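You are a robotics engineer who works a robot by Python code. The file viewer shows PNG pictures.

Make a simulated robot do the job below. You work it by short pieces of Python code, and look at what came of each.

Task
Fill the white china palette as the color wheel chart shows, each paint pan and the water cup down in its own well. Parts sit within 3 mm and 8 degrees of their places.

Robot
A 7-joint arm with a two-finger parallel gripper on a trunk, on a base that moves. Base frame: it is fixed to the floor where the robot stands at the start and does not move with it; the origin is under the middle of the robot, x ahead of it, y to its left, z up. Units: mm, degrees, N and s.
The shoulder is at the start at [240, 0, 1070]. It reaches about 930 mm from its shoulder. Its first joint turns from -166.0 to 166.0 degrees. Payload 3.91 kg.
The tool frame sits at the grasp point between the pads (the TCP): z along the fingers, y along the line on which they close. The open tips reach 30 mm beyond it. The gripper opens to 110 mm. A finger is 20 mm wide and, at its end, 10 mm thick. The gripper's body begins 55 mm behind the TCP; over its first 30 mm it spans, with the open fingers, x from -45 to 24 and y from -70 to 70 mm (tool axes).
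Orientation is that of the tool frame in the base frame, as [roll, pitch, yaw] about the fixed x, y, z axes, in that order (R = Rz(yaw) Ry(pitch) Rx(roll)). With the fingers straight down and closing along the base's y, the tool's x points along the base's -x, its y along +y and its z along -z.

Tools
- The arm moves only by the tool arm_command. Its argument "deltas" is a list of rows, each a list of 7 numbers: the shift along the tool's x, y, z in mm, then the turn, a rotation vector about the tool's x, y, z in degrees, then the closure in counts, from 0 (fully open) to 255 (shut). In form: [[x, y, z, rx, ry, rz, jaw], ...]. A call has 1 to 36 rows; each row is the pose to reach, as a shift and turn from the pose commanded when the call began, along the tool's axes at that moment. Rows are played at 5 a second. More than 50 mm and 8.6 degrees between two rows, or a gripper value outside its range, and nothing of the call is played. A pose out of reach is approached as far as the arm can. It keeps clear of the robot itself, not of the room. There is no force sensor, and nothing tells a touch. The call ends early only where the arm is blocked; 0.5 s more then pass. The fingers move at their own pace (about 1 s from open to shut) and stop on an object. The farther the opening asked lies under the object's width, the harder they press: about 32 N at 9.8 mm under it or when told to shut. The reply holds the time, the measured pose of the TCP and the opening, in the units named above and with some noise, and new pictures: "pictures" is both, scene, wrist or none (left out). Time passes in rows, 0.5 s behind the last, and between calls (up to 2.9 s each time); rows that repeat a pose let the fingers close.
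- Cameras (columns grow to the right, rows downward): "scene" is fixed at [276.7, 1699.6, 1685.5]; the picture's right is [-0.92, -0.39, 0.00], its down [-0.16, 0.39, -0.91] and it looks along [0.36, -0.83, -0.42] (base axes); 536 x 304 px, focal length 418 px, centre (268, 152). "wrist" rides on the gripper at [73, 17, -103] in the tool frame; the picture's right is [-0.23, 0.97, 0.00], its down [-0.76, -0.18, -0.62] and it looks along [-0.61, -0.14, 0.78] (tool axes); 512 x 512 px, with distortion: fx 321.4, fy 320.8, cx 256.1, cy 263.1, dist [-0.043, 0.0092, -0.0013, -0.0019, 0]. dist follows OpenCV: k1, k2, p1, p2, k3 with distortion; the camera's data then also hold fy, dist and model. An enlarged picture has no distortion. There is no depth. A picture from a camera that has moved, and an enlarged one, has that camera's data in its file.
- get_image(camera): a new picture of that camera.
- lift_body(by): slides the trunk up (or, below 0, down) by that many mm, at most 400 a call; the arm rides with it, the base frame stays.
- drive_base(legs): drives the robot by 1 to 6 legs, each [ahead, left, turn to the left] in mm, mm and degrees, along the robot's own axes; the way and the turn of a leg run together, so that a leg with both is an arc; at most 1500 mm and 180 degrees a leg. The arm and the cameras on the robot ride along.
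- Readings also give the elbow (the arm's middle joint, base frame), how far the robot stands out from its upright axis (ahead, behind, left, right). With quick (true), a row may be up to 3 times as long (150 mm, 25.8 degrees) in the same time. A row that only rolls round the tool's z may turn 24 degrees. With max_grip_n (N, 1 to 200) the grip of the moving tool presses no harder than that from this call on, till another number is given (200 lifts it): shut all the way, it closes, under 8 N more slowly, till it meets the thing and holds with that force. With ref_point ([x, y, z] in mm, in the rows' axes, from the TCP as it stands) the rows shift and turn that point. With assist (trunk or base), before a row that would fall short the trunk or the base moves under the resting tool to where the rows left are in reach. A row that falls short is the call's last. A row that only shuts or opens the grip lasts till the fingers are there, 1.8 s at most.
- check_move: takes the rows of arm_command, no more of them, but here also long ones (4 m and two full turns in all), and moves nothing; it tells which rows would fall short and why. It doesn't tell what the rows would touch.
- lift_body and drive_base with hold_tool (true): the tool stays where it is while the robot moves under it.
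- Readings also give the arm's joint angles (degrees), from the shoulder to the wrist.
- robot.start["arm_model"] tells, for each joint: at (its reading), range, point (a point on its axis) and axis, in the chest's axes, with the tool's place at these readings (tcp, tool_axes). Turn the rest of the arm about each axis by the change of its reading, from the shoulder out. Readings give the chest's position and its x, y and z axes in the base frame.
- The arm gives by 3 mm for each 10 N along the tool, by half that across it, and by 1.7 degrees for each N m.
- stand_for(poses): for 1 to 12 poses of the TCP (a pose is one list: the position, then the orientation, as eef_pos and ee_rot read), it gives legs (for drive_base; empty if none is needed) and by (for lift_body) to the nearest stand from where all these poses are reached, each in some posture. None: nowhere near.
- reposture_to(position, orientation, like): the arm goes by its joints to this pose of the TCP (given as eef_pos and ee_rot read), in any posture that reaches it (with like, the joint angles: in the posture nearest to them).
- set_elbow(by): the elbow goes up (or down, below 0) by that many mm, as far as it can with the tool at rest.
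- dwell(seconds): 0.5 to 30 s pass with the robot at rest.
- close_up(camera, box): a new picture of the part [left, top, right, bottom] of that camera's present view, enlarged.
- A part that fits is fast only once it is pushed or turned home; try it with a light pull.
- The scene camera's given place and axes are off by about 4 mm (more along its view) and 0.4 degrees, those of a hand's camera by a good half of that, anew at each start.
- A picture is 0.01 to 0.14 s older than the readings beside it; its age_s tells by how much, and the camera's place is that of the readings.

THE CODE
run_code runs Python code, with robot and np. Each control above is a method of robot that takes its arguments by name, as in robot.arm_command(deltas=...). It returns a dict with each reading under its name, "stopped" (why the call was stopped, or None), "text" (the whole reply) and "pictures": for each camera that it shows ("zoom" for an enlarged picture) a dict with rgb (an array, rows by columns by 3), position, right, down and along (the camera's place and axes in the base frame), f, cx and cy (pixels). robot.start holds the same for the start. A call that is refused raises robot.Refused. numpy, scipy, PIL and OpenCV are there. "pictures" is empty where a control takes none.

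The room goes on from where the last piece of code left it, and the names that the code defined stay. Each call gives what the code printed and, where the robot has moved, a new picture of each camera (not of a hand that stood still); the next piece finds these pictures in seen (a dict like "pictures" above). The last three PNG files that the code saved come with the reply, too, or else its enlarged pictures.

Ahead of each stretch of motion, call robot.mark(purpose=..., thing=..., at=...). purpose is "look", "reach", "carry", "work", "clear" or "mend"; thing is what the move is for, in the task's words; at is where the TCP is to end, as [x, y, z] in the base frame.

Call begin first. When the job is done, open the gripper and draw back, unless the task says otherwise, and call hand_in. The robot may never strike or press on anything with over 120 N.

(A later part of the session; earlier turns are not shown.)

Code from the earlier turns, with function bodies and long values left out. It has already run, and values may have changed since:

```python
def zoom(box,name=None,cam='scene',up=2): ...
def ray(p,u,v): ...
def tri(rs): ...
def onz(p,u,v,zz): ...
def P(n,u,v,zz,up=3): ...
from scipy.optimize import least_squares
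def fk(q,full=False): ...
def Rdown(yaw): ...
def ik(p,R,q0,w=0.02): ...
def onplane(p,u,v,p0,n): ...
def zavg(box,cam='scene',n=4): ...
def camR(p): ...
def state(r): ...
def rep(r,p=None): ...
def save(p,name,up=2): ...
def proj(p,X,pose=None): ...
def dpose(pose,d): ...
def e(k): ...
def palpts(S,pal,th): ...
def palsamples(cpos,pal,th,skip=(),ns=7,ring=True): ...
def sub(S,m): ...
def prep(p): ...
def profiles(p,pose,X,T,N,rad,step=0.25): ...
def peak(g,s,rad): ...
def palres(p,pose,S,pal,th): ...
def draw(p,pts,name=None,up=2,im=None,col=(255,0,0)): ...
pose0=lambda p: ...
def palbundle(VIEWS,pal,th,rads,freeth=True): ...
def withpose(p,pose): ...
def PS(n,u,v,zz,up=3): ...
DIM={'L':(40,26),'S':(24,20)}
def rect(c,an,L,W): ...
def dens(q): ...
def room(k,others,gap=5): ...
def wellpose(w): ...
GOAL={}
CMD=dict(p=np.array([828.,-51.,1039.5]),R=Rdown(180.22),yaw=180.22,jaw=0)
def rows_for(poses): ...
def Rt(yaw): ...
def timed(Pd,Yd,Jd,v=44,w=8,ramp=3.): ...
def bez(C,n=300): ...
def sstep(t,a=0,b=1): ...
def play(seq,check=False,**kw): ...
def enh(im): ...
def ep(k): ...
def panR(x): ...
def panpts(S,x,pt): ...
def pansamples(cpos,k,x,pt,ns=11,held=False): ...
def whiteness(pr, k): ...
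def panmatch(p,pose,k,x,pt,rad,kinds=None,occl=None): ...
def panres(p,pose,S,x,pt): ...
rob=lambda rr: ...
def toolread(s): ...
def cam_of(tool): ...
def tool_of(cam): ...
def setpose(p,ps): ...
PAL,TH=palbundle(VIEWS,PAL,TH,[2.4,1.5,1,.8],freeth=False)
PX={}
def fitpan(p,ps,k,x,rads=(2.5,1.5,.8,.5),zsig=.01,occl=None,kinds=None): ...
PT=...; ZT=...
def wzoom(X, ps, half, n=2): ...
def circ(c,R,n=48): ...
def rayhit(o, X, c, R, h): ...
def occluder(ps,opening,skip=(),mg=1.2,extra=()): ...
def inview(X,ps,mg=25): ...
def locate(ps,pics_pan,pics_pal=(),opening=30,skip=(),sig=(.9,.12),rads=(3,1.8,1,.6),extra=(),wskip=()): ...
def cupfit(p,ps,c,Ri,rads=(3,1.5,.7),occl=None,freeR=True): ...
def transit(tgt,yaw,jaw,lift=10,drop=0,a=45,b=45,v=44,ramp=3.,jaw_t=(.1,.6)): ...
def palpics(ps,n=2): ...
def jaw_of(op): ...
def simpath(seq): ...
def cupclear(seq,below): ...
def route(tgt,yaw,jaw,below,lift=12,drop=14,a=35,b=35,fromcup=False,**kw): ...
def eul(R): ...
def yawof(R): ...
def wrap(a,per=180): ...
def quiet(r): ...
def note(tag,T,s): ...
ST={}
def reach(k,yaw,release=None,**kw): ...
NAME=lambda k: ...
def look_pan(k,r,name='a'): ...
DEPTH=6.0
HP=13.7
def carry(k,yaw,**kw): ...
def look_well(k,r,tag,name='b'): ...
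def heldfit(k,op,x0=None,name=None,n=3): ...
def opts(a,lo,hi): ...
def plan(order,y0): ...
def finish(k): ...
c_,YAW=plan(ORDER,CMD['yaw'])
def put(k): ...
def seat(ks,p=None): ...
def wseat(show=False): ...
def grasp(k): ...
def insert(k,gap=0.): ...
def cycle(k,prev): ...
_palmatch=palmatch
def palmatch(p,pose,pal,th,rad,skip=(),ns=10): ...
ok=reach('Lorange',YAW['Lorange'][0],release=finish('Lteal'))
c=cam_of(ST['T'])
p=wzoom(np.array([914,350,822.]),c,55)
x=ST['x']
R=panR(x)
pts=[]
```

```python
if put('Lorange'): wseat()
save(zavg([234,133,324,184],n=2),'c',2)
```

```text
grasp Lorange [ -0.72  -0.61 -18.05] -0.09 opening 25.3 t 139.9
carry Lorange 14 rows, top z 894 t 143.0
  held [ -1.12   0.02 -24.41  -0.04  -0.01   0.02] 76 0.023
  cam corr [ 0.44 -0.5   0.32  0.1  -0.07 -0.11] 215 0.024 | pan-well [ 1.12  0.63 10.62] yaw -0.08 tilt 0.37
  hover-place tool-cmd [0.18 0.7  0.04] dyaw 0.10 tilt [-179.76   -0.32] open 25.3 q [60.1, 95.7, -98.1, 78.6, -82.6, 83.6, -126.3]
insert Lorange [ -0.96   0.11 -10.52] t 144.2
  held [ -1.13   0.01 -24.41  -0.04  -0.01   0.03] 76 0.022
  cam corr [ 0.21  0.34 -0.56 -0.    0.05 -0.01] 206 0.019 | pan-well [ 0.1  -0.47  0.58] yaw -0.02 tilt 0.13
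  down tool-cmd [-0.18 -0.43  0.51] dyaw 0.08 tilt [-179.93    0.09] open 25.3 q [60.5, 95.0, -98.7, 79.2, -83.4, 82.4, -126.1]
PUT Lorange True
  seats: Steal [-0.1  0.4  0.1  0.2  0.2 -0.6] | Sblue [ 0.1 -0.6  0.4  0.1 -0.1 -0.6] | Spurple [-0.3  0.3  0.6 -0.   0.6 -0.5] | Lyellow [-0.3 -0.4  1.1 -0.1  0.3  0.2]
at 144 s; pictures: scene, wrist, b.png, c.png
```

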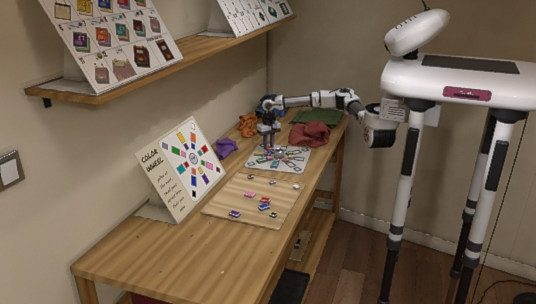

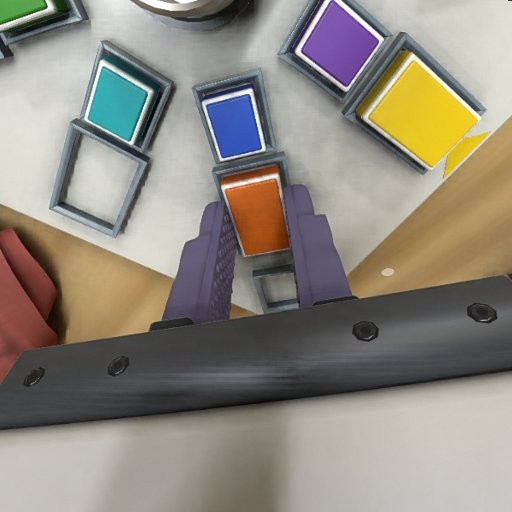

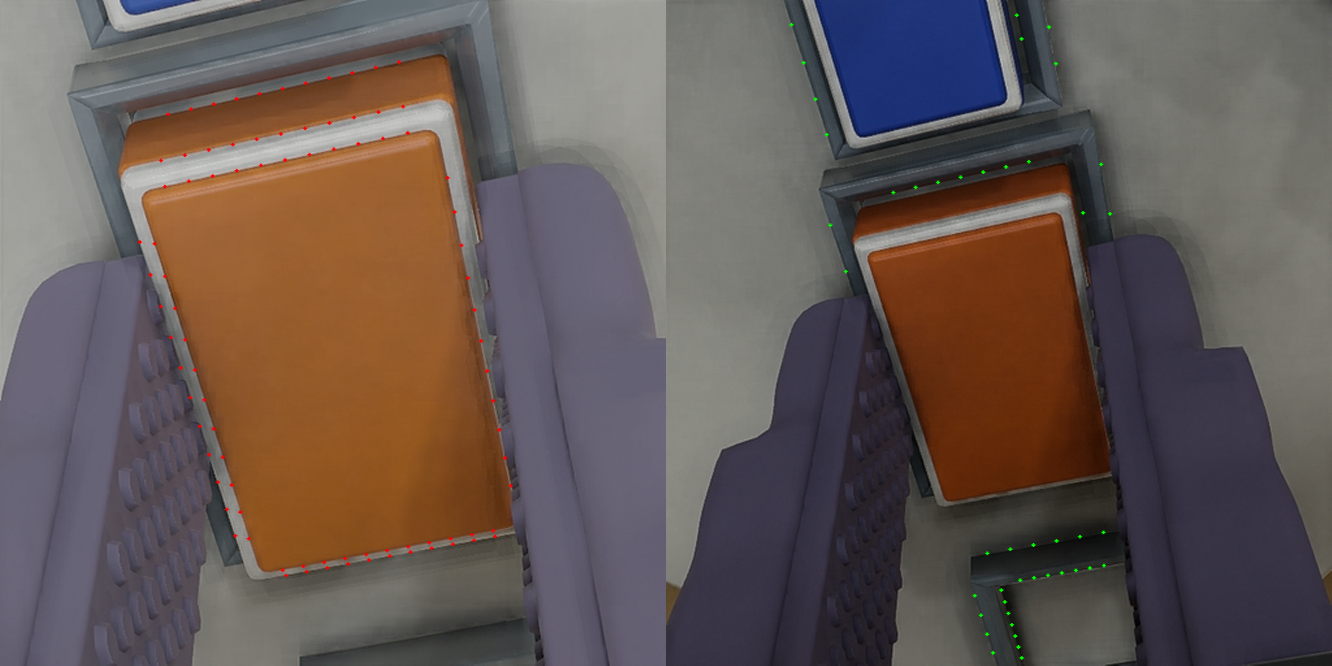

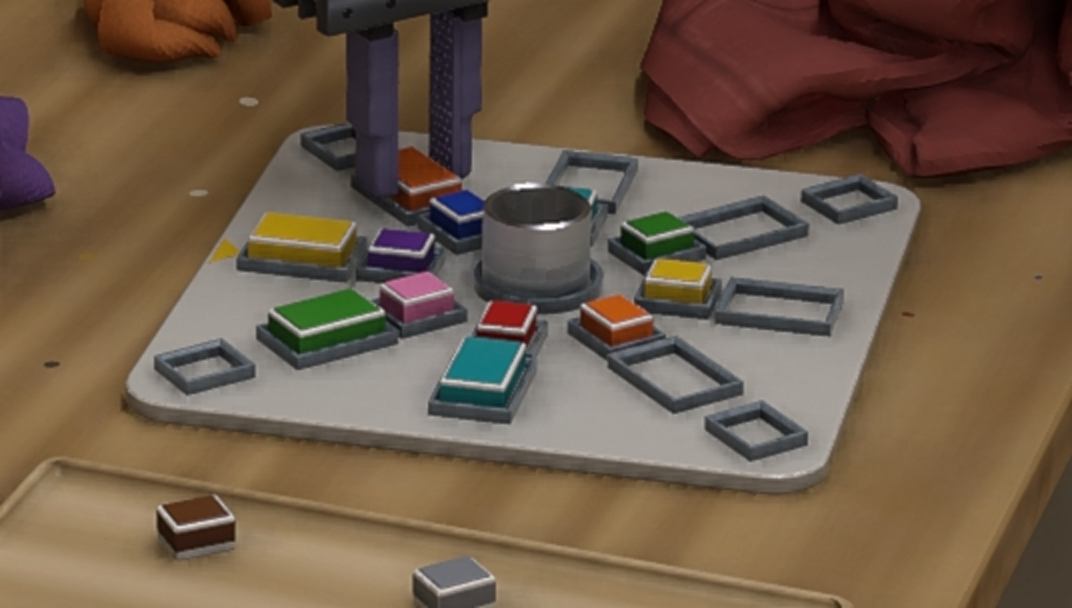

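```python
def look_white(k,r,name='a'):
    s=quiet(r);ps=cam_of(toolread(s));ST['s']=s;ST['ps']=ps
    p=wzoom(PX[k][:3]-[0,0,4],ps,22,6);ST['pw']=p
    S=pansamples(ps[1],k,PX[k],PT,5);draw(p,proj(p,panpts(S,PX[k],PT),ps),name,up=2);return False
_look_pan=look_pan;look_pan=look_white
reach('Swhite',YAW['Swhite'][0],release=finish('Lorange'))
look_pan=_look_pan;print(ST['s']['joint angles'],ST['s']['opening'])
```

```text
reach Swhite 14 rows, top z 904 t 148.1
[51.3, 103.7, -95.4, 139.4, -84.9, 76.1, -64.0] 28.0
at 148 s; pictures: scene, wrist, a.png
```

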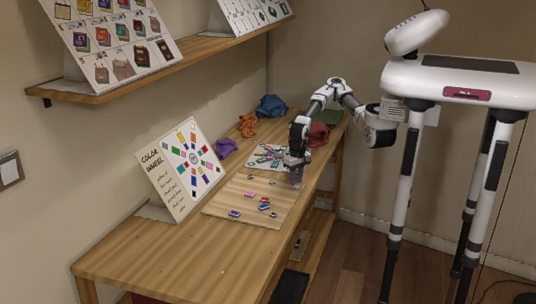

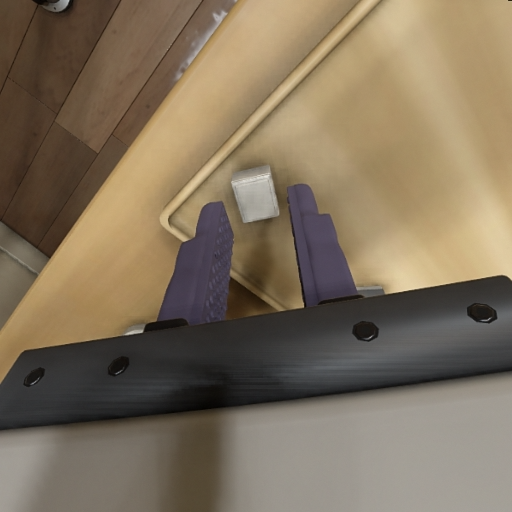

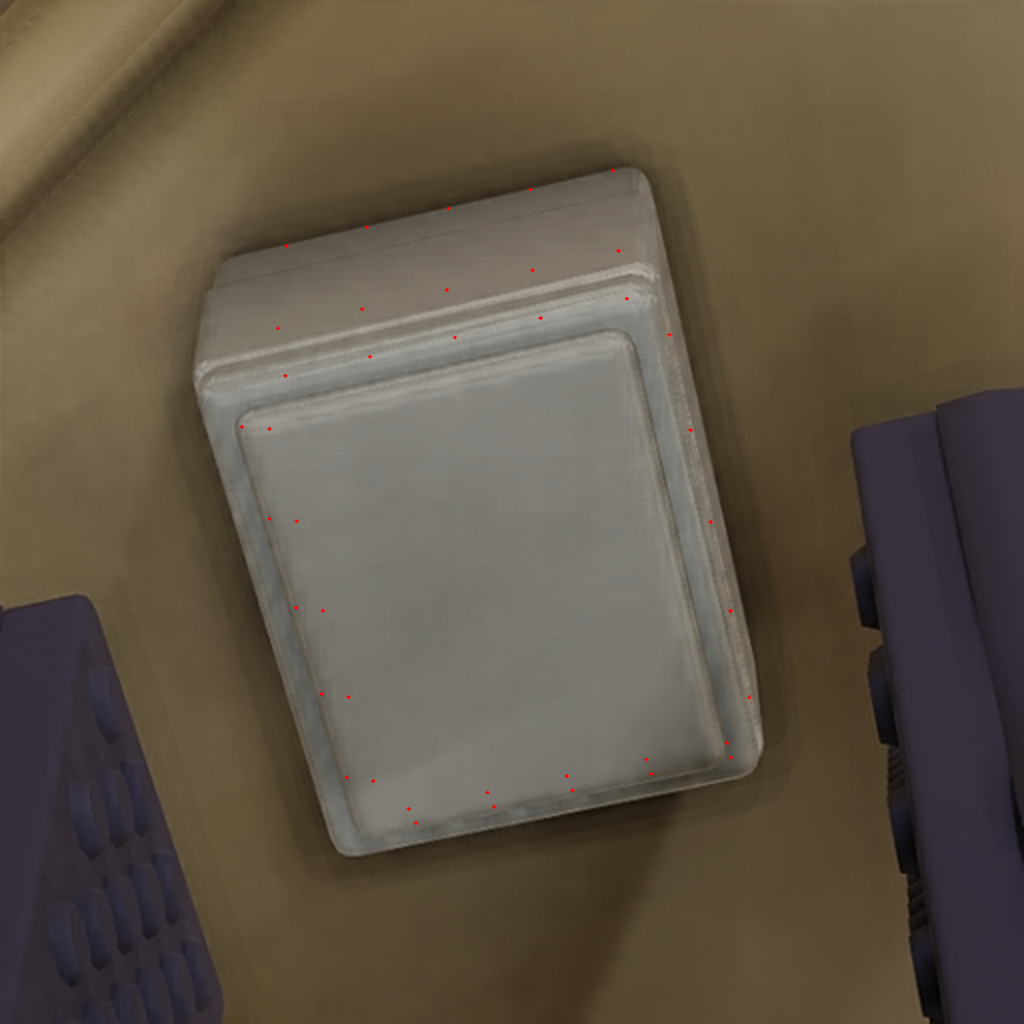

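```python
from scipy.ndimage import gaussian_filter1d
_panmatch=panmatch
def panmatch(p,pose,k,x,pt,rad,kinds=None,occl=None):
    if k!='Swhite': return _panmatch(p,pose,k,x,pt,rad,kinds,occl)
    S=pansamples(pose[1],k,x,pt,ns=15);X=panpts(S,x,pt)
    uv,n,s,pr,m=profiles(p,pose,X,S['T'],S['N'],rad)
    val=gaussian_filter1d(pr[...,2],4,axis=1,order=2)*16*4
    g=np.where((S['K']=='sil')[:,None],np.gradient(pr[...,2]-.7*pr[...,0],s,axis=1)*2,val)
    d,b,i,ok=peak(g,s,rad);m&=ok&(b>2)&(S['K']!='b1')
    if kinds is not None: m&=np.isin(S['K'],kinds)
    if occl is not None: m&=~occl(X)
    S['uv']=uv+d[:,None]*n;S['n']=n
    return sub(S,m)
p=ST['pw'];ps=ST['ps'];k='Swhite'
q=np.array([onz(p,u/2,v/2,ZT) for u,v in[(235,413),(632,327),(728,764),(360,842)]]);ed=(q[0]-q[3])+(q[1]-q[2])
x=np.array([*q.mean(0),np.degrees(np.arctan2(ed[1],ed[0]))]);print(x,PX[k])
x1,S,m=fitpan(p,ps,k,x,rads=(.7,.5,.35),zsig=.5,occl=occluder(ps,28,[k]));print(x1,len(S['n']),m)
S2=pansamples(ps[1],k,x1,PT,7);im=draw(p,proj(p,panpts(S2,x1,PT),ps),up=2);draw(p,S['uv'],'a',up=2,im=im,col=(0,255,0))
print(tool_of(ps)[1]-CMD['p'],ST['s']['fk']-CMD['p'])
```

```text
[763.56 245.7  820.13 150.85] [763.18 247.42 820.13 151.22]
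[763.43 245.61 820.12 151.2 ] 105 0.02117701175844258
[ 0.04 -0.88 -0.64] [ 0.2   1.   -0.22]
at 148 s; pictures: a.png
```

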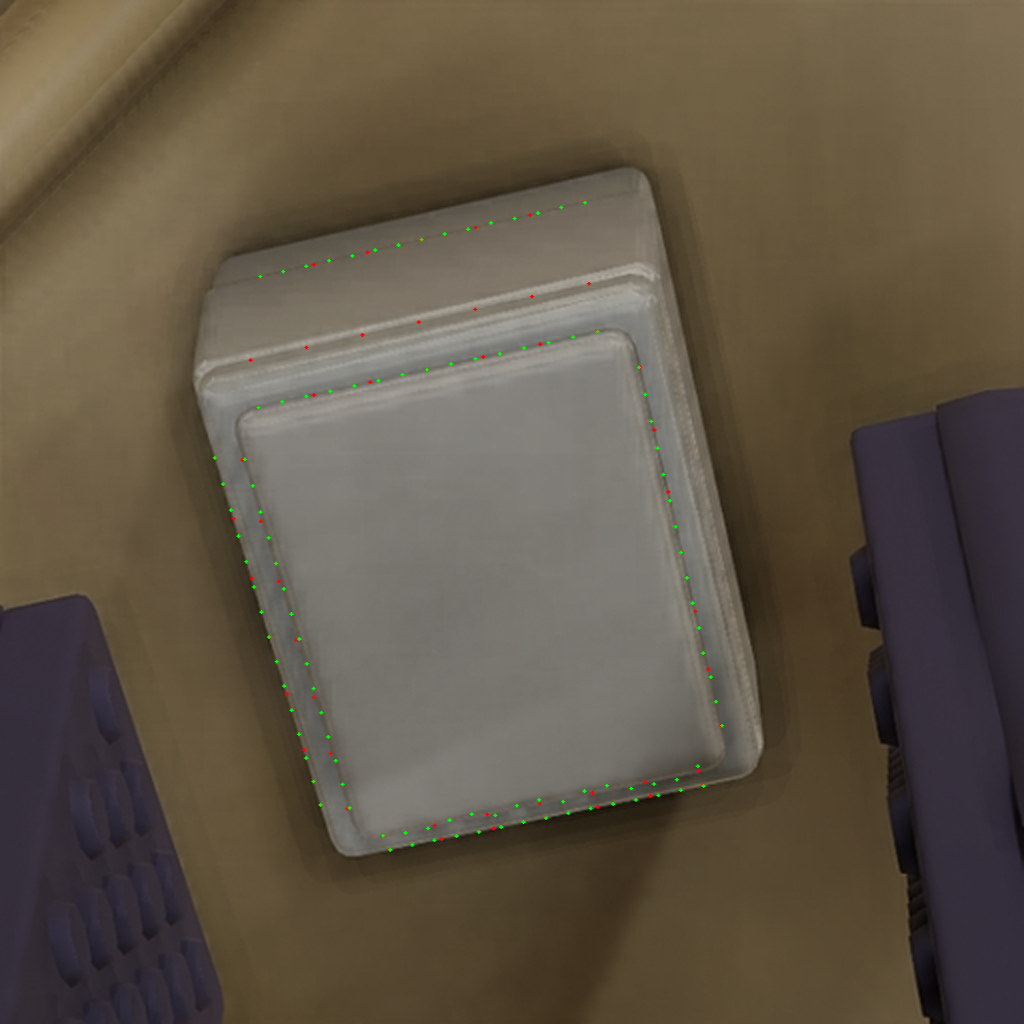

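```python
ST.update(k='Swhite',x=x1,T=tool_of(ps),ok=True)
print(grasp('Swhite'))
_heldfit=heldfit
def heldwhite(op,x0,rads=(.5,.35),name=None):
    k='Swhite';Tn=(Rdown(0),np.zeros(3));c=cam_of(Tn);x=x0.copy();xp=x0.copy()
    p=wzoom(np.array([0,0,-(30-DEPTH)-4]),c,20,6);p['rgb']=enh(p['rgb'])
    B=[(Tn[0]@[0,sy*(op/2+5),-12],Tn[0],np.array([10.5,5.3,42.3])) for sy in(-1,1)]+[(Tn[0]@[0,sy*(op/2+9),-24],Tn[0],np.array([11,9,32.])) for sy in(-1,1)]
    oc=lambda X:np.any([rayhit(c[1],X,*b) for b in B],0);sc_=p['f']/np.linalg.norm(c[1]-x[:3])
    for radmm in rads:
        S=panmatch(p,c,k,x,PT,radmm*sc_,occl=oc)
        x=least_squares(lambda y:np.r_[.4*rob(panres(p,c,S,y,PT)/(radmm*sc_*.2)),(y-xp)/[1,.2,.4,.15,.1,.4]],x).x
    m=np.median(np.abs(panres(p,c,S,x,PT)))/sc_
    S2=pansamples(c[1],k,x,PT,7);ST['im_held']=draw(p,proj(p,panpts(S2,x,PT),c),name,up=1.3);ST['hp']=p
    print('  held',x,len(S['n']),'%.3f'%m);return x,len(S['n']),m
HW,_,_=heldwhite(ST['r']['opening'],np.array([0,0,-24,0,0,0.]),rads=(1,.6,.35))
p=ST['hp'];draw(p,proj(p,panpts(pansamples(cam_of((Rdown(0),np.zeros(3)))[1],'Swhite',HW,PT,7),HW,PT)),'a',up=2)
```

```text
grasp Swhite [ -0.25  -1.79 -19.11] 0.16 opening 19.2 t 150.2
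True
  held [  0.5   -0.06 -23.51   0.01  -0.     0.18] 79 0.035
at 150 s; pictures: scene, wrist, a.png
```

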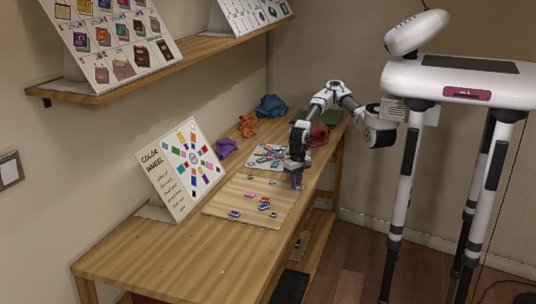

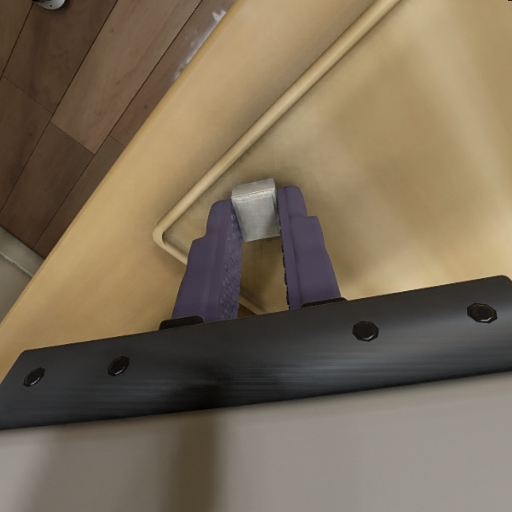

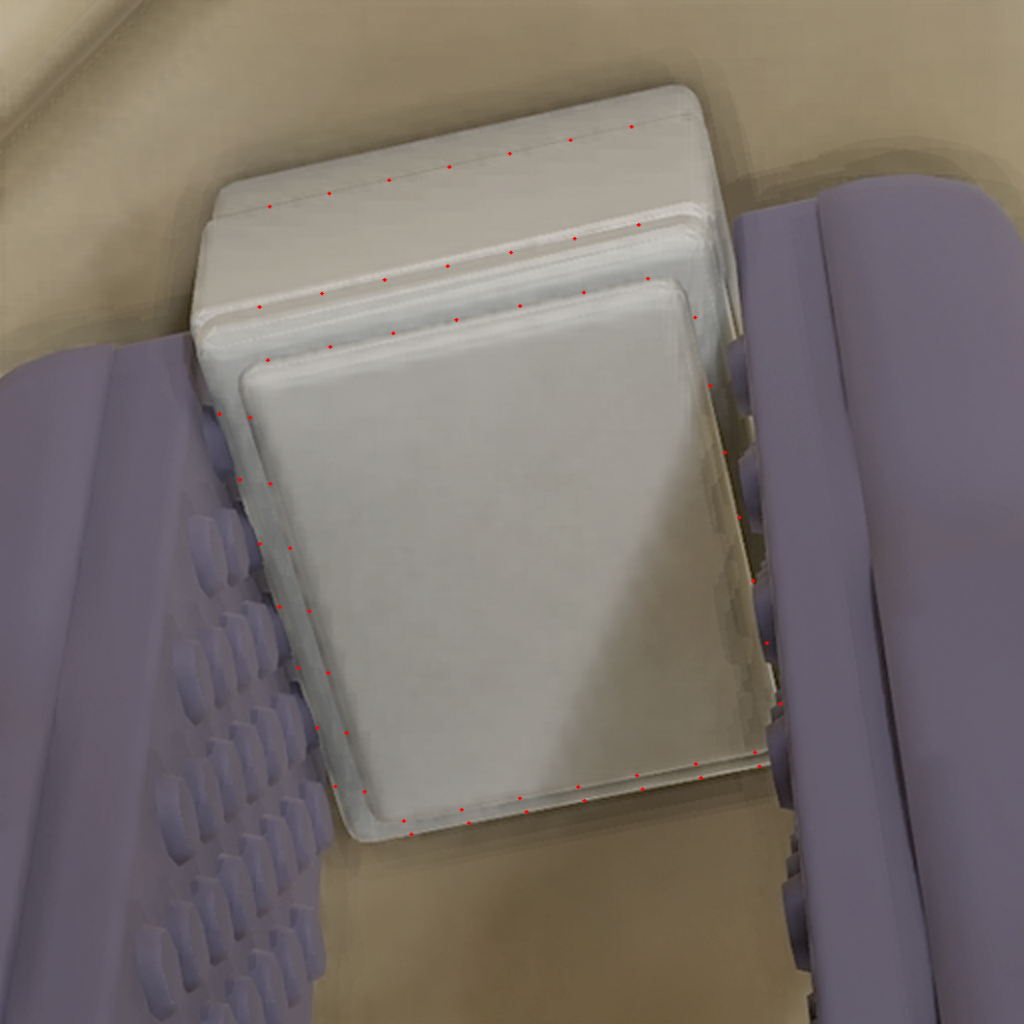

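```python
def heldfit(k,op,x0=None,name=None,n=3):
    return heldwhite(op,HW) if k=='Swhite' else _heldfit(k,op,x0,name,n)
w=wellpose('cNE');print(play([(np.array([w[0],w[1],900.]),144.1,255),(np.array([w[0],w[1],845.]),144.1,255)],check=True))
print(carry('Swhite',144.1))
save(np.hstack([ST['im_held'],ST['im_well']]),'b',1)
```

```text
every row is in reach
carry Swhite 15 rows, top z 894 t 153.7
  held [  0.41   0.01 -23.73   0.05   0.     0.14] 78 0.027
  cam corr [0.17 0.16 0.23 0.01 0.   0.09] 140 0.054 | pan-well [ 0.43 -0.07 10.88] yaw 0.16 tilt 0.24
  hover-place tool-cmd [ 0.57 -0.79 -0.39] dyaw 0.27 tilt [-179.76   -0.07] open 19.2 q [52.7, 94.4, -98.9, 60.9, -81.8, 84.6, -136.5]
True
at 154 s; pictures: scene, wrist, b.png
```

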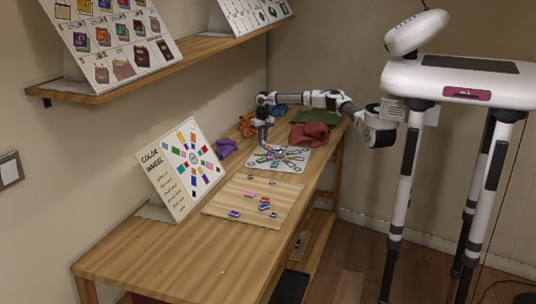

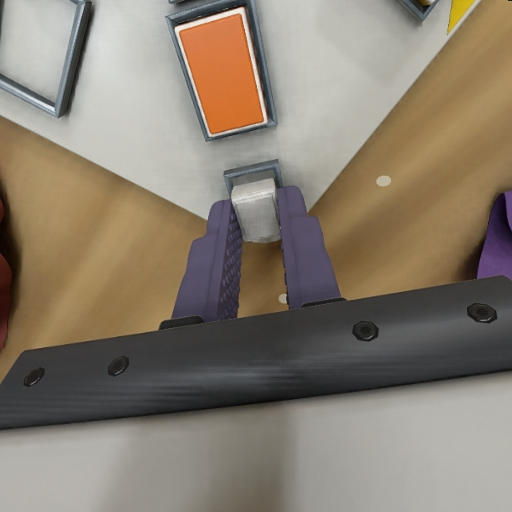

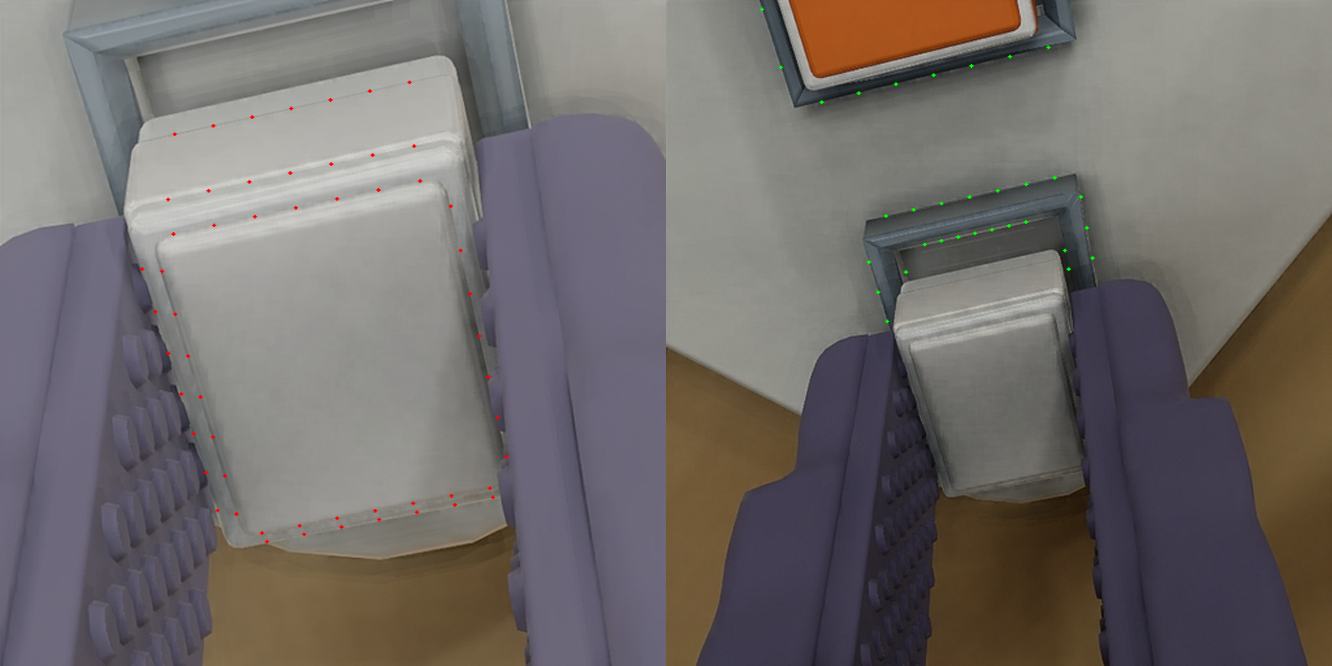

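```python
print(insert('Swhite'));wseat()
save(np.hstack([ST['im_held'],ST['im_well']]),'b',1);save(zavg([234,133,324,184],n=2),'c',2)
```

```text
insert Swhite [ -0.05  -0.02 -10.97] t 155.4
  held [  0.32   0.01 -23.76   0.05   0.     0.33] 79 0.026
  cam corr [-0.35 -0.13  0.46 -0.02  0.07  0.05] 114 0.035 | pan-well [-0.3  -0.01  0.08] yaw -0.35 tilt 0.33
  down tool-cmd [-0.24 -0.65 -0.2 ] dyaw -0.08 tilt [-179.81   -0.06] open 19.2 q [52.8, 93.6, -99.3, 61.2, -82.3, 83.7, -135.8]
False
  seats: Lorange [ 0.1 -0.5  0.5  0.1 -0.1 -0. ]
at 155 s; pictures: scene, wrist, b.png, c.png
```

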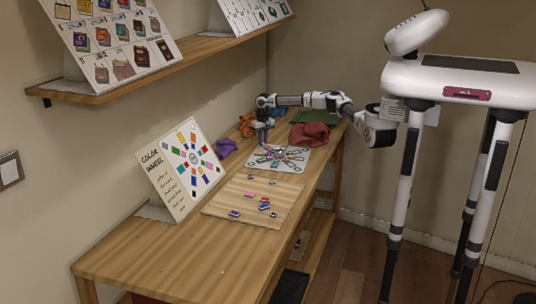

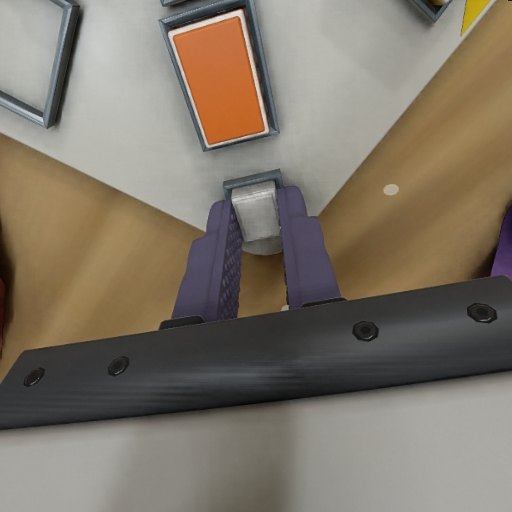

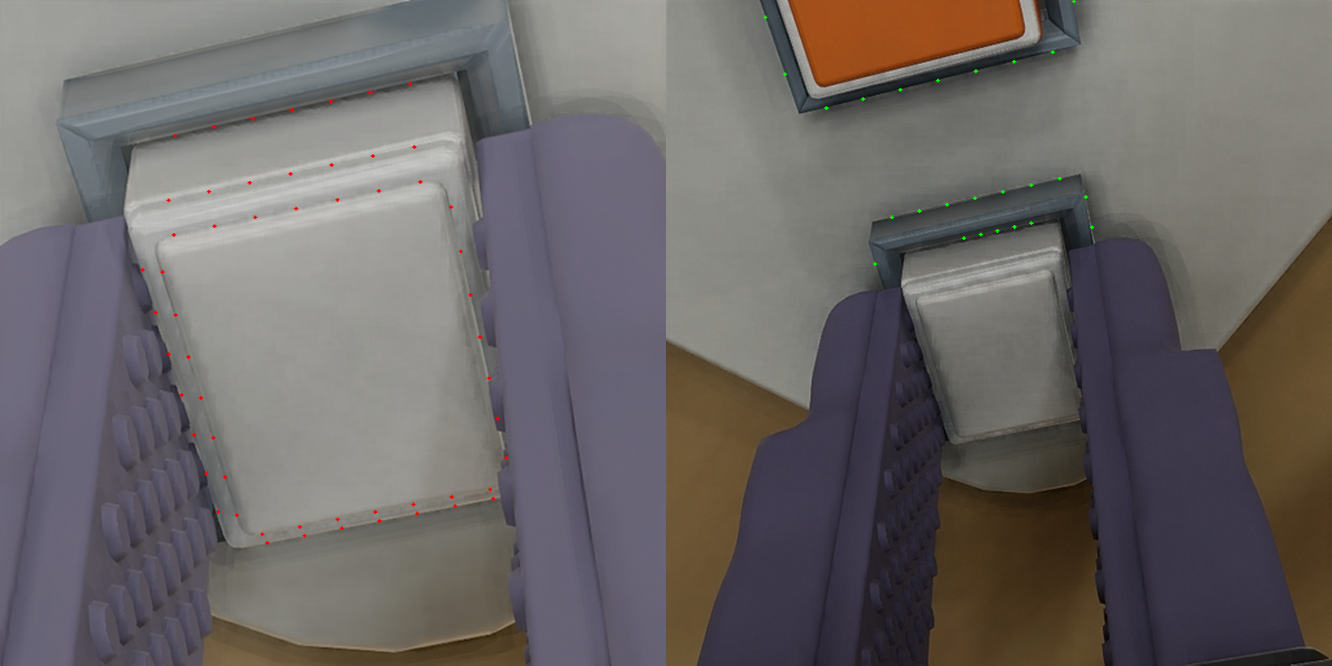

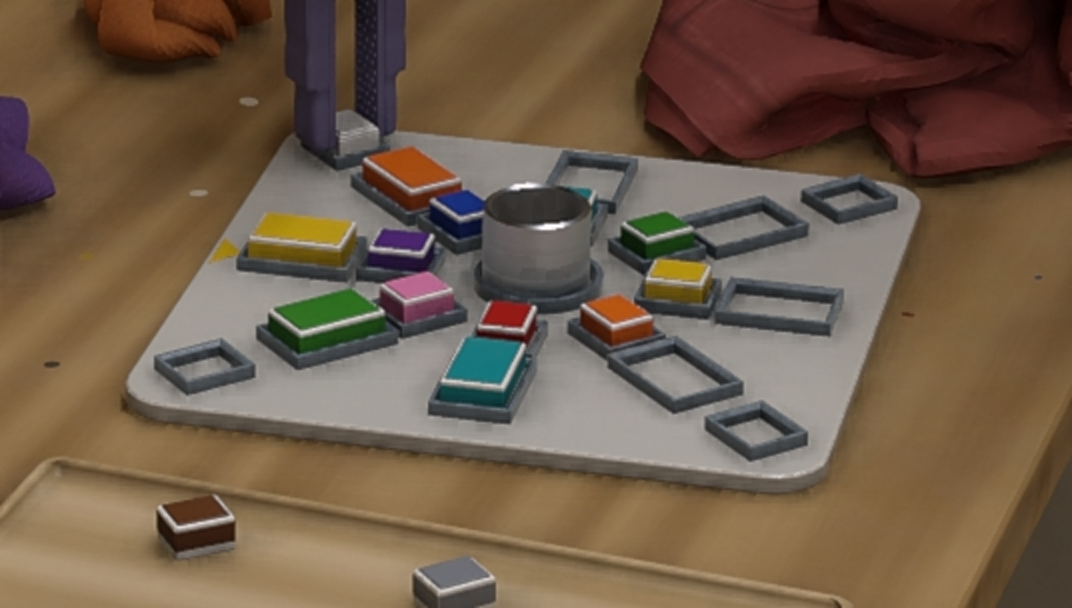

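```python
def look_well(k,r,tag,name='b'):
    s=quiet(r);ps=cam_of(toolread(s));op=s['opening'];w=wellpose(GOAL[k])
    hx,nh,mh=heldfit(k,op)
    def panworld(c):
        T=tool_of(c);Rn=T[0]@Rdown(0).T;R=Rn@panR(hx);top=T[1]+Rn@hx[:3];return top,R
    top,R=panworld(ps);PX[k]=np.array([*top,yawof(R)])
    PP=palpics(ps,1);pw=wzoom(np.array([w[0],w[1],PAL[3]+8]),ps,42,2);pe=dict(pw);pe['rgb']=enh(pw['rgb']);PP.append(pe)
    c,d,n_,m=locate(ps,{},PP,opening=op,rads=(3,2,1.2,.6))
    top,R=panworld(c);PX[k]=np.array([*top,yawof(R)]);bot=top-R[:,2]*HP
    err=np.array([bot[0]-w[0],bot[1]-w[1],bot[2]-PAL[3]]);ey=wrap(yawof(R)-w[2]);T=tool_of(c)
    print('  cam corr',d,n_,'%.3f'%m,'| pan-well',err,'yaw %.2f'%ey,'tilt %.2f'%np.degrees(np.arccos(R[2,2])));note(tag,T,s)
    im=draw(pw,[],up=1.3);S=palsamples(c[1],PAL,TH);X=palpts(S,PAL,TH);X=X[~occluder(c,op,mg=.1)(X+[0,0,.3])];ST['im_well']=draw(pw,proj(pw,X,c),name,up=1.3,im=im,col=(0,255,0))
    ST.update(err=err,ey=ey,T=T,ok=n_>80 and m<.08 and nh>35 and mh<.06 and np.linalg.norm(d[:3])<3.2 and abs(op-(DIM[k[0]][1]-1))<2 and not r['stopped'])
    return ST['ok']
cycle('Sblack','Swhite')
```

```text
reach Sblack 19 rows, top z 899 t 160.4
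  cam corr [ 0.09 -0.14  0.29 -0.02 -0.02 -0.02] 112 0.024 | pan moved [ 0.   -0.03  0.   -0.01] 88 0.018
  hover-pick tool-cmd [ 0.68 -0.43 -1.76] dyaw -0.21 tilt [179.83   0.06] open 28.1 q [9.8, 100.8, -97.5, 114.1, -83.2, 78.6, -69.9]
grasp Sblack [ -0.98  -0.38 -18.39] 0.2 opening 19.0 t 162.5
carry Sblack 13 rows, top z 894 t 165.7
  held [  0.05  -0.01 -24.01   0.01  -0.     0.1 ] 67 0.018
  cam corr [-0.33  0.26 -0.01  0.    0.09  0.02] 95 0.026 | pan-well [ 0.08 -0.16  9.14] yaw -0.01 tilt 0.18
  hover-place tool-cmd [-0.2  -0.72 -1.85] dyaw 0.13 tilt [-179.9     0.06] open 19.0 q [76.0, 101.7, -97.0, 131.7, -85.9, 77.1, -89.3]
insert Sblack [-0.12  0.11 -9.81] t 166.7
  held [  0.05  -0.01 -24.02   0.01  -0.     0.09] 67 0.017
  cam corr [ 0.35  0.02  0.15  0.    0.   -0.05] 63 0.022 | pan-well [ 0.03 -0.42  0.61] yaw 0.03 tilt 0.31
  down tool-cmd [-0.15 -1.   -0.56] dyaw 0.16 tilt [-179.82    0.16] open 19.0 q [75.7, 101.2, -98.2, 131.7, -87.1, 76.6, -89.1]
PUT Sblack False
at 167 s; pictures: scene, wrist, a.png, b.png, c.png
```

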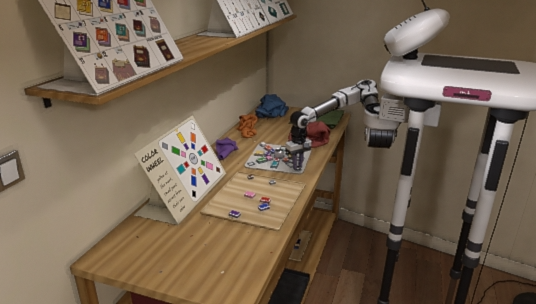

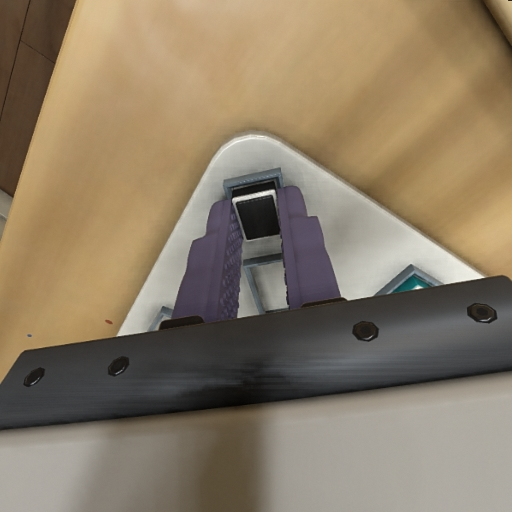

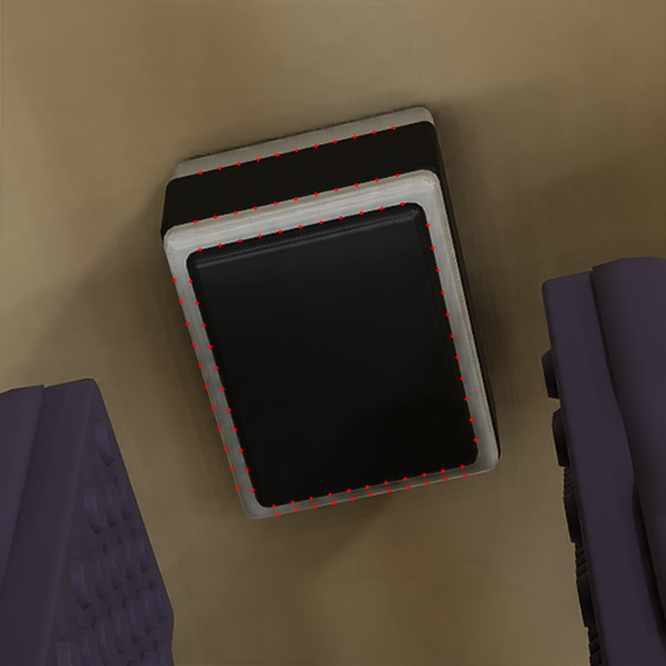

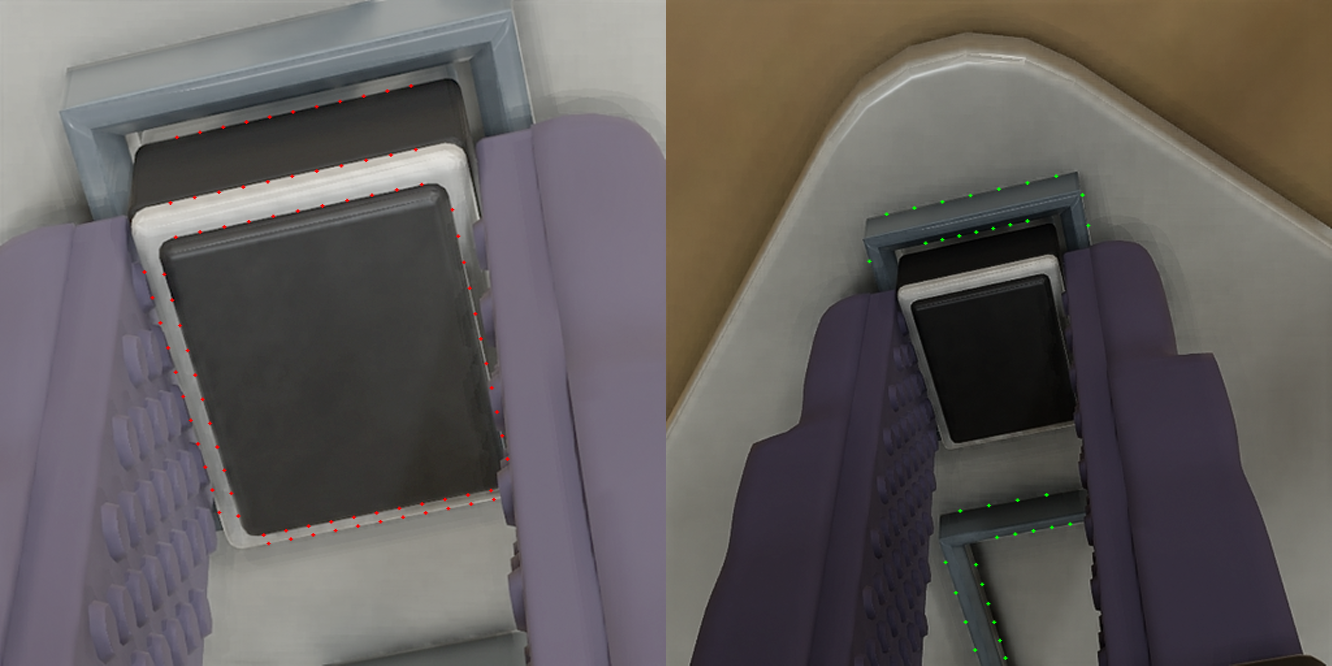

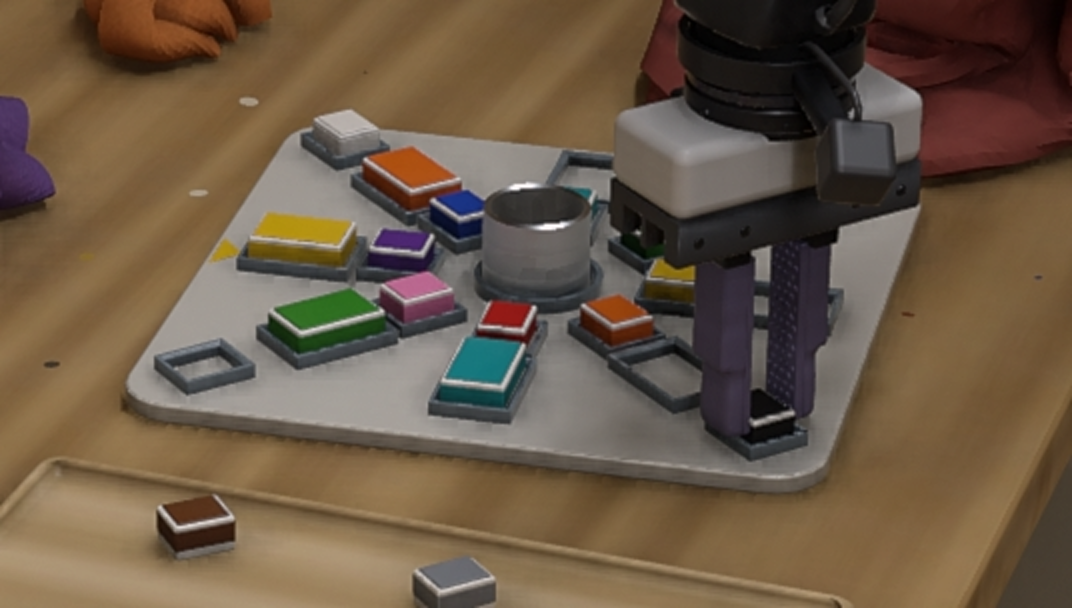

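```python
YAW.update(Lblue=(53.9,-35.9),Lpurple=(-6.3,9.1),Lred=(3.7,99.1),Sgray=(51.8,54.1),Lpink=(-4.6,54.1),Sbrown=(46.5,54.1))
cycle('Lblue','Sblack')
```

```text
reach Lblue 16 rows, top z 899 t 171.4
  cam corr [ 0.36 -0.27 -0.15  0.01 -0.01  0.07] 128 0.045 | pan moved [ 0.05  0.02  0.   -0.23] 88 0.024
  hover-pick tool-cmd [-0.71 -1.35 -2.16] dyaw 0.09 tilt [179.83  -0.07] open 35.2 q [15.4, 104.7, -100.8, 111.0, -80.0, 75.0, 39.2]
grasp Lblue [ -0.07   0.35 -18.13] -0.32 opening 24.6 t 173.5
carry Lblue 16 rows, top z 895 t 177.4
  held [ -0.42   0.   -24.1   -0.01  -0.     0.11] 74 0.018
  cam corr [-2.28 -0.87 -0.37  0.04 -0.11 -0.  ] 188 0.057 | pan-well [-1.09  0.38 10.33] yaw -0.05 tilt 0.32
  hover-place tool-cmd [-1.25 -0.58 -0.57] dyaw 0.11 tilt [-179.68   -0.18] open 24.6 q [73.6, 108.2, -101.5, 122.3, -80.2, 70.7, 81.3]
insert Lblue [  0.47  -0.34 -10.48] t 178.5
  held [ -0.46   0.01 -24.17  -0.02  -0.     0.17] 74 0.022
  cam corr [-1.11 -1.18 -1.43  0.02  0.1   0.2 ] 180 0.091 | pan-well [-0.11 -0.18 -0.4 ] yaw 0.13 tilt 0.28
  down tool-cmd [-0.55 -0.86 -0.75] dyaw 0.26 tilt [-179.79    0.02] open 24.6 q [73.1, 107.4, -102.9, 121.9, -81.4, 70.0, 81.5]
PUT Lblue False
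at 179 s; pictures: scene, wrist, a.png, b.png, c.png
```

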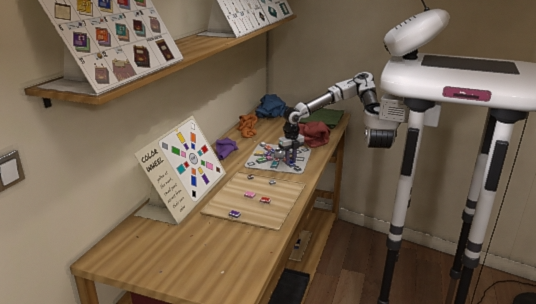

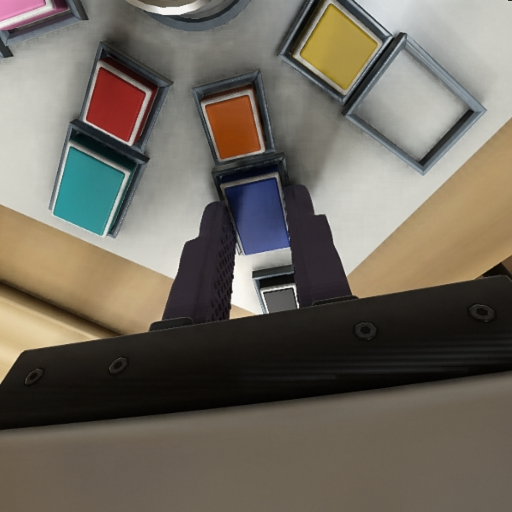

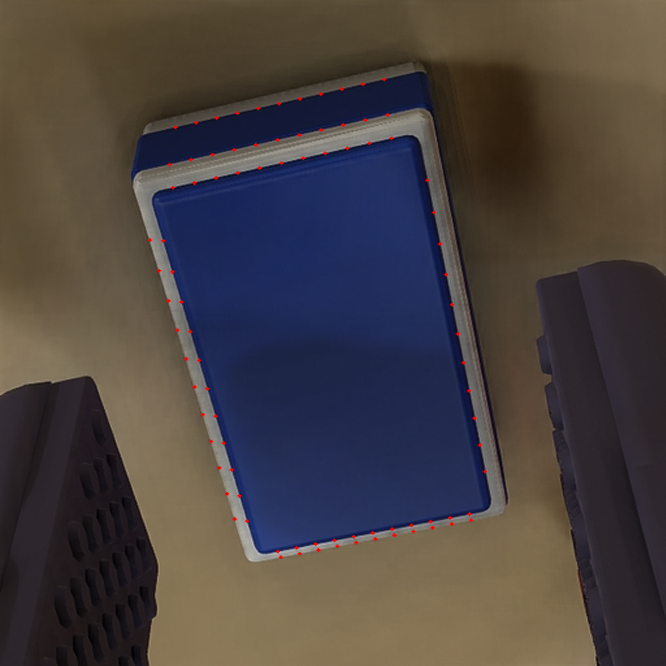

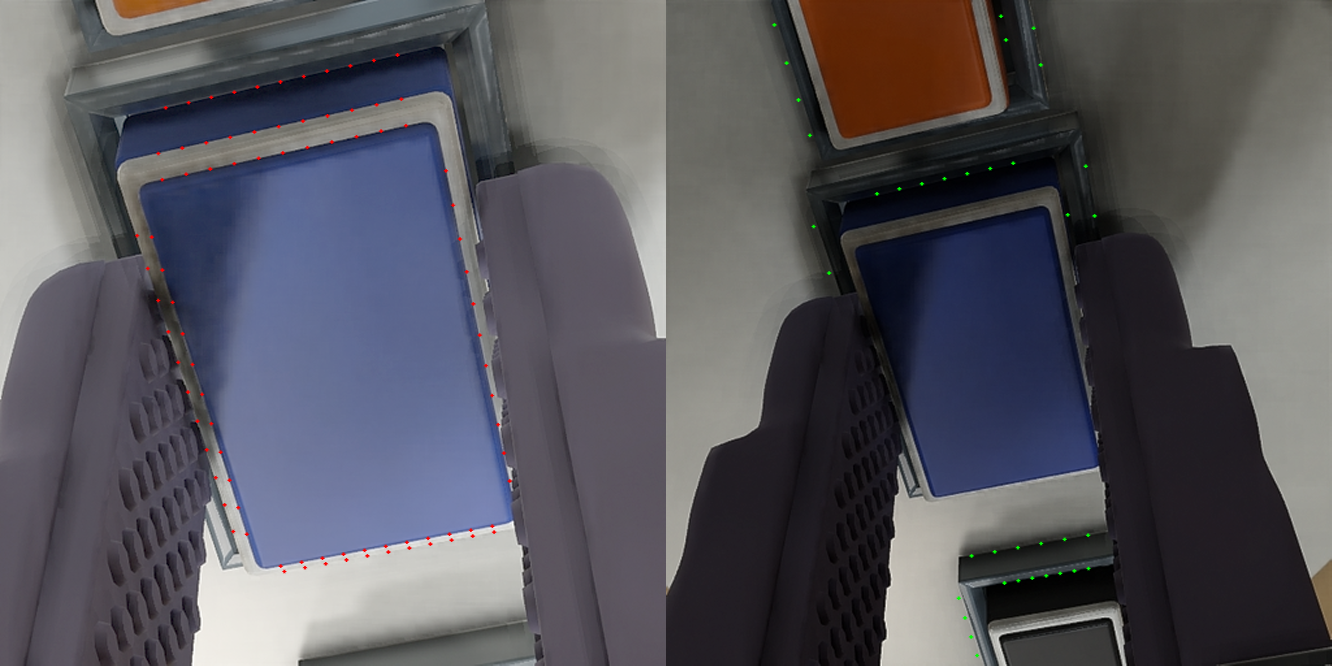

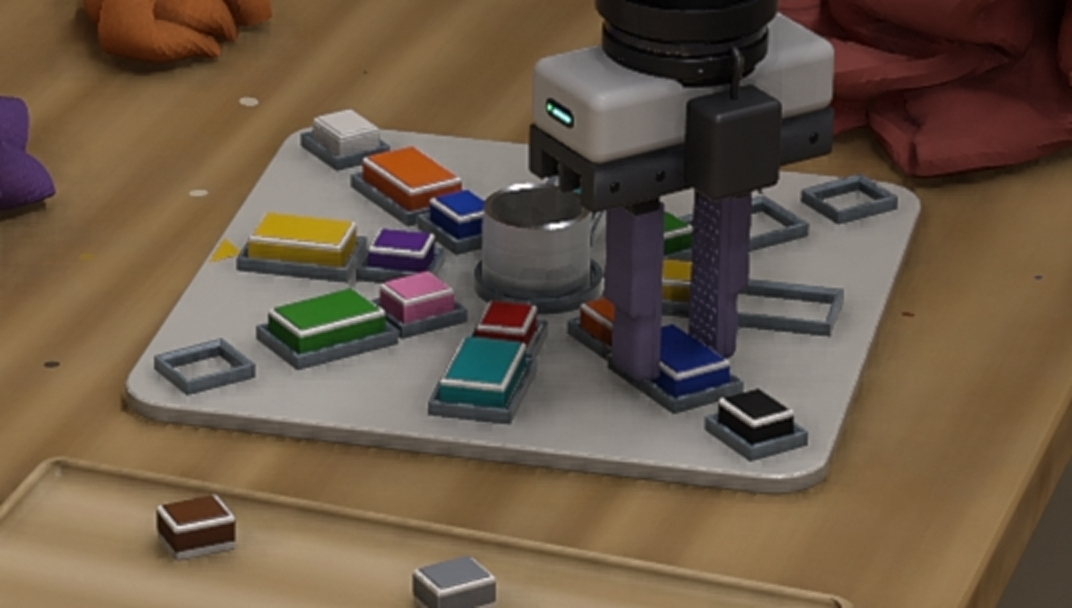

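```python
wseat()
cycle('Lpurple','Lblue')
```

```text
seats: Syellow [-0.4  0.4 -0.8  0.1 -0.1 -1.8] | Sred [ 0.   0.1 -0.8  0.8  0.2 -0.6] | Sorange [-0.4  0.7 -0.4 -0.1 -0.2 -0.6] | Lteal [-0.4 -0.1 -0.7  0.3  0.2 -0. ]
reach Lpurple 15 rows, top z 899 t 183.0
  cam corr [-1.   -1.41  0.07 -0.06  0.05  0.04] 88 0.020 | pan moved [ 0.01  0.04  0.   -0.04] 88 0.013
  hover-pick tool-cmd [ 0.36 -0.77 -0.15] dyaw -0.13 tilt [179.86  -0.29] open 34.4 q [0.0, 101.7, -103.5, 83.3, -76.8, 78.4, 87.2]
grasp Lpurple [ -0.85   0.06 -19.43] 0.09 opening 25.2 t 185.3
carry Lpurple 17 rows, top z 894 t 189.1
  held [  0.8    0.03 -23.96   0.01  -0.     0.41] 75 0.020
  cam corr [-0.71 -0.77 -0.17  0.12 -0.07 -0.  ] 288 0.043 | pan-well [ 2.34  0.47 10.25] yaw -0.35 tilt 0.44
  hover-place tool-cmd [ 1.3  -0.51 -0.79] dyaw -0.21 tilt [-179.65   -0.13] open 25.2 q [83.7, 103.4, -99.2, 120.1, -82.6, 75.4, 25.8]
insert Lpurple [ -1.55  -0.39 -10.48] t 190.2
  held [  0.81   0.04 -23.94  -0.    -0.     0.42] 76 0.016
  cam corr [-0.41 -1.72  0.09  0.11 -0.07 -0.04] 227 0.038 | pan-well [-0.51  0.51  0.23] yaw 0.11 tilt 0.37
  down tool-cmd [-0.04 -0.06 -0.35] dyaw -0.09 tilt [-179.71   -0.18] open 25.2 q [83.8, 102.7, -100.3, 120.6, -83.9, 74.6, 25.8]
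PUT Lpurple True
  seats: Syellow [-0.2  0.6  0.1 -0.1 -0.3 -0.7] | Sorange [-0.1  0.8  0.1 -0.1  0.1 -0.5] | Sgreen [ 0.2 -0.4  0.6 -0.1  0.5 -0.1] | Sblack [ 0.2  0.2 -0.5  0.1  0.1 -0.5] | Lblue [ 0.4 -0.2  0.1 -0.1  0.1  0.2]
at 190 s; pictures: scene, wrist, a.png, b.png, c.png
```

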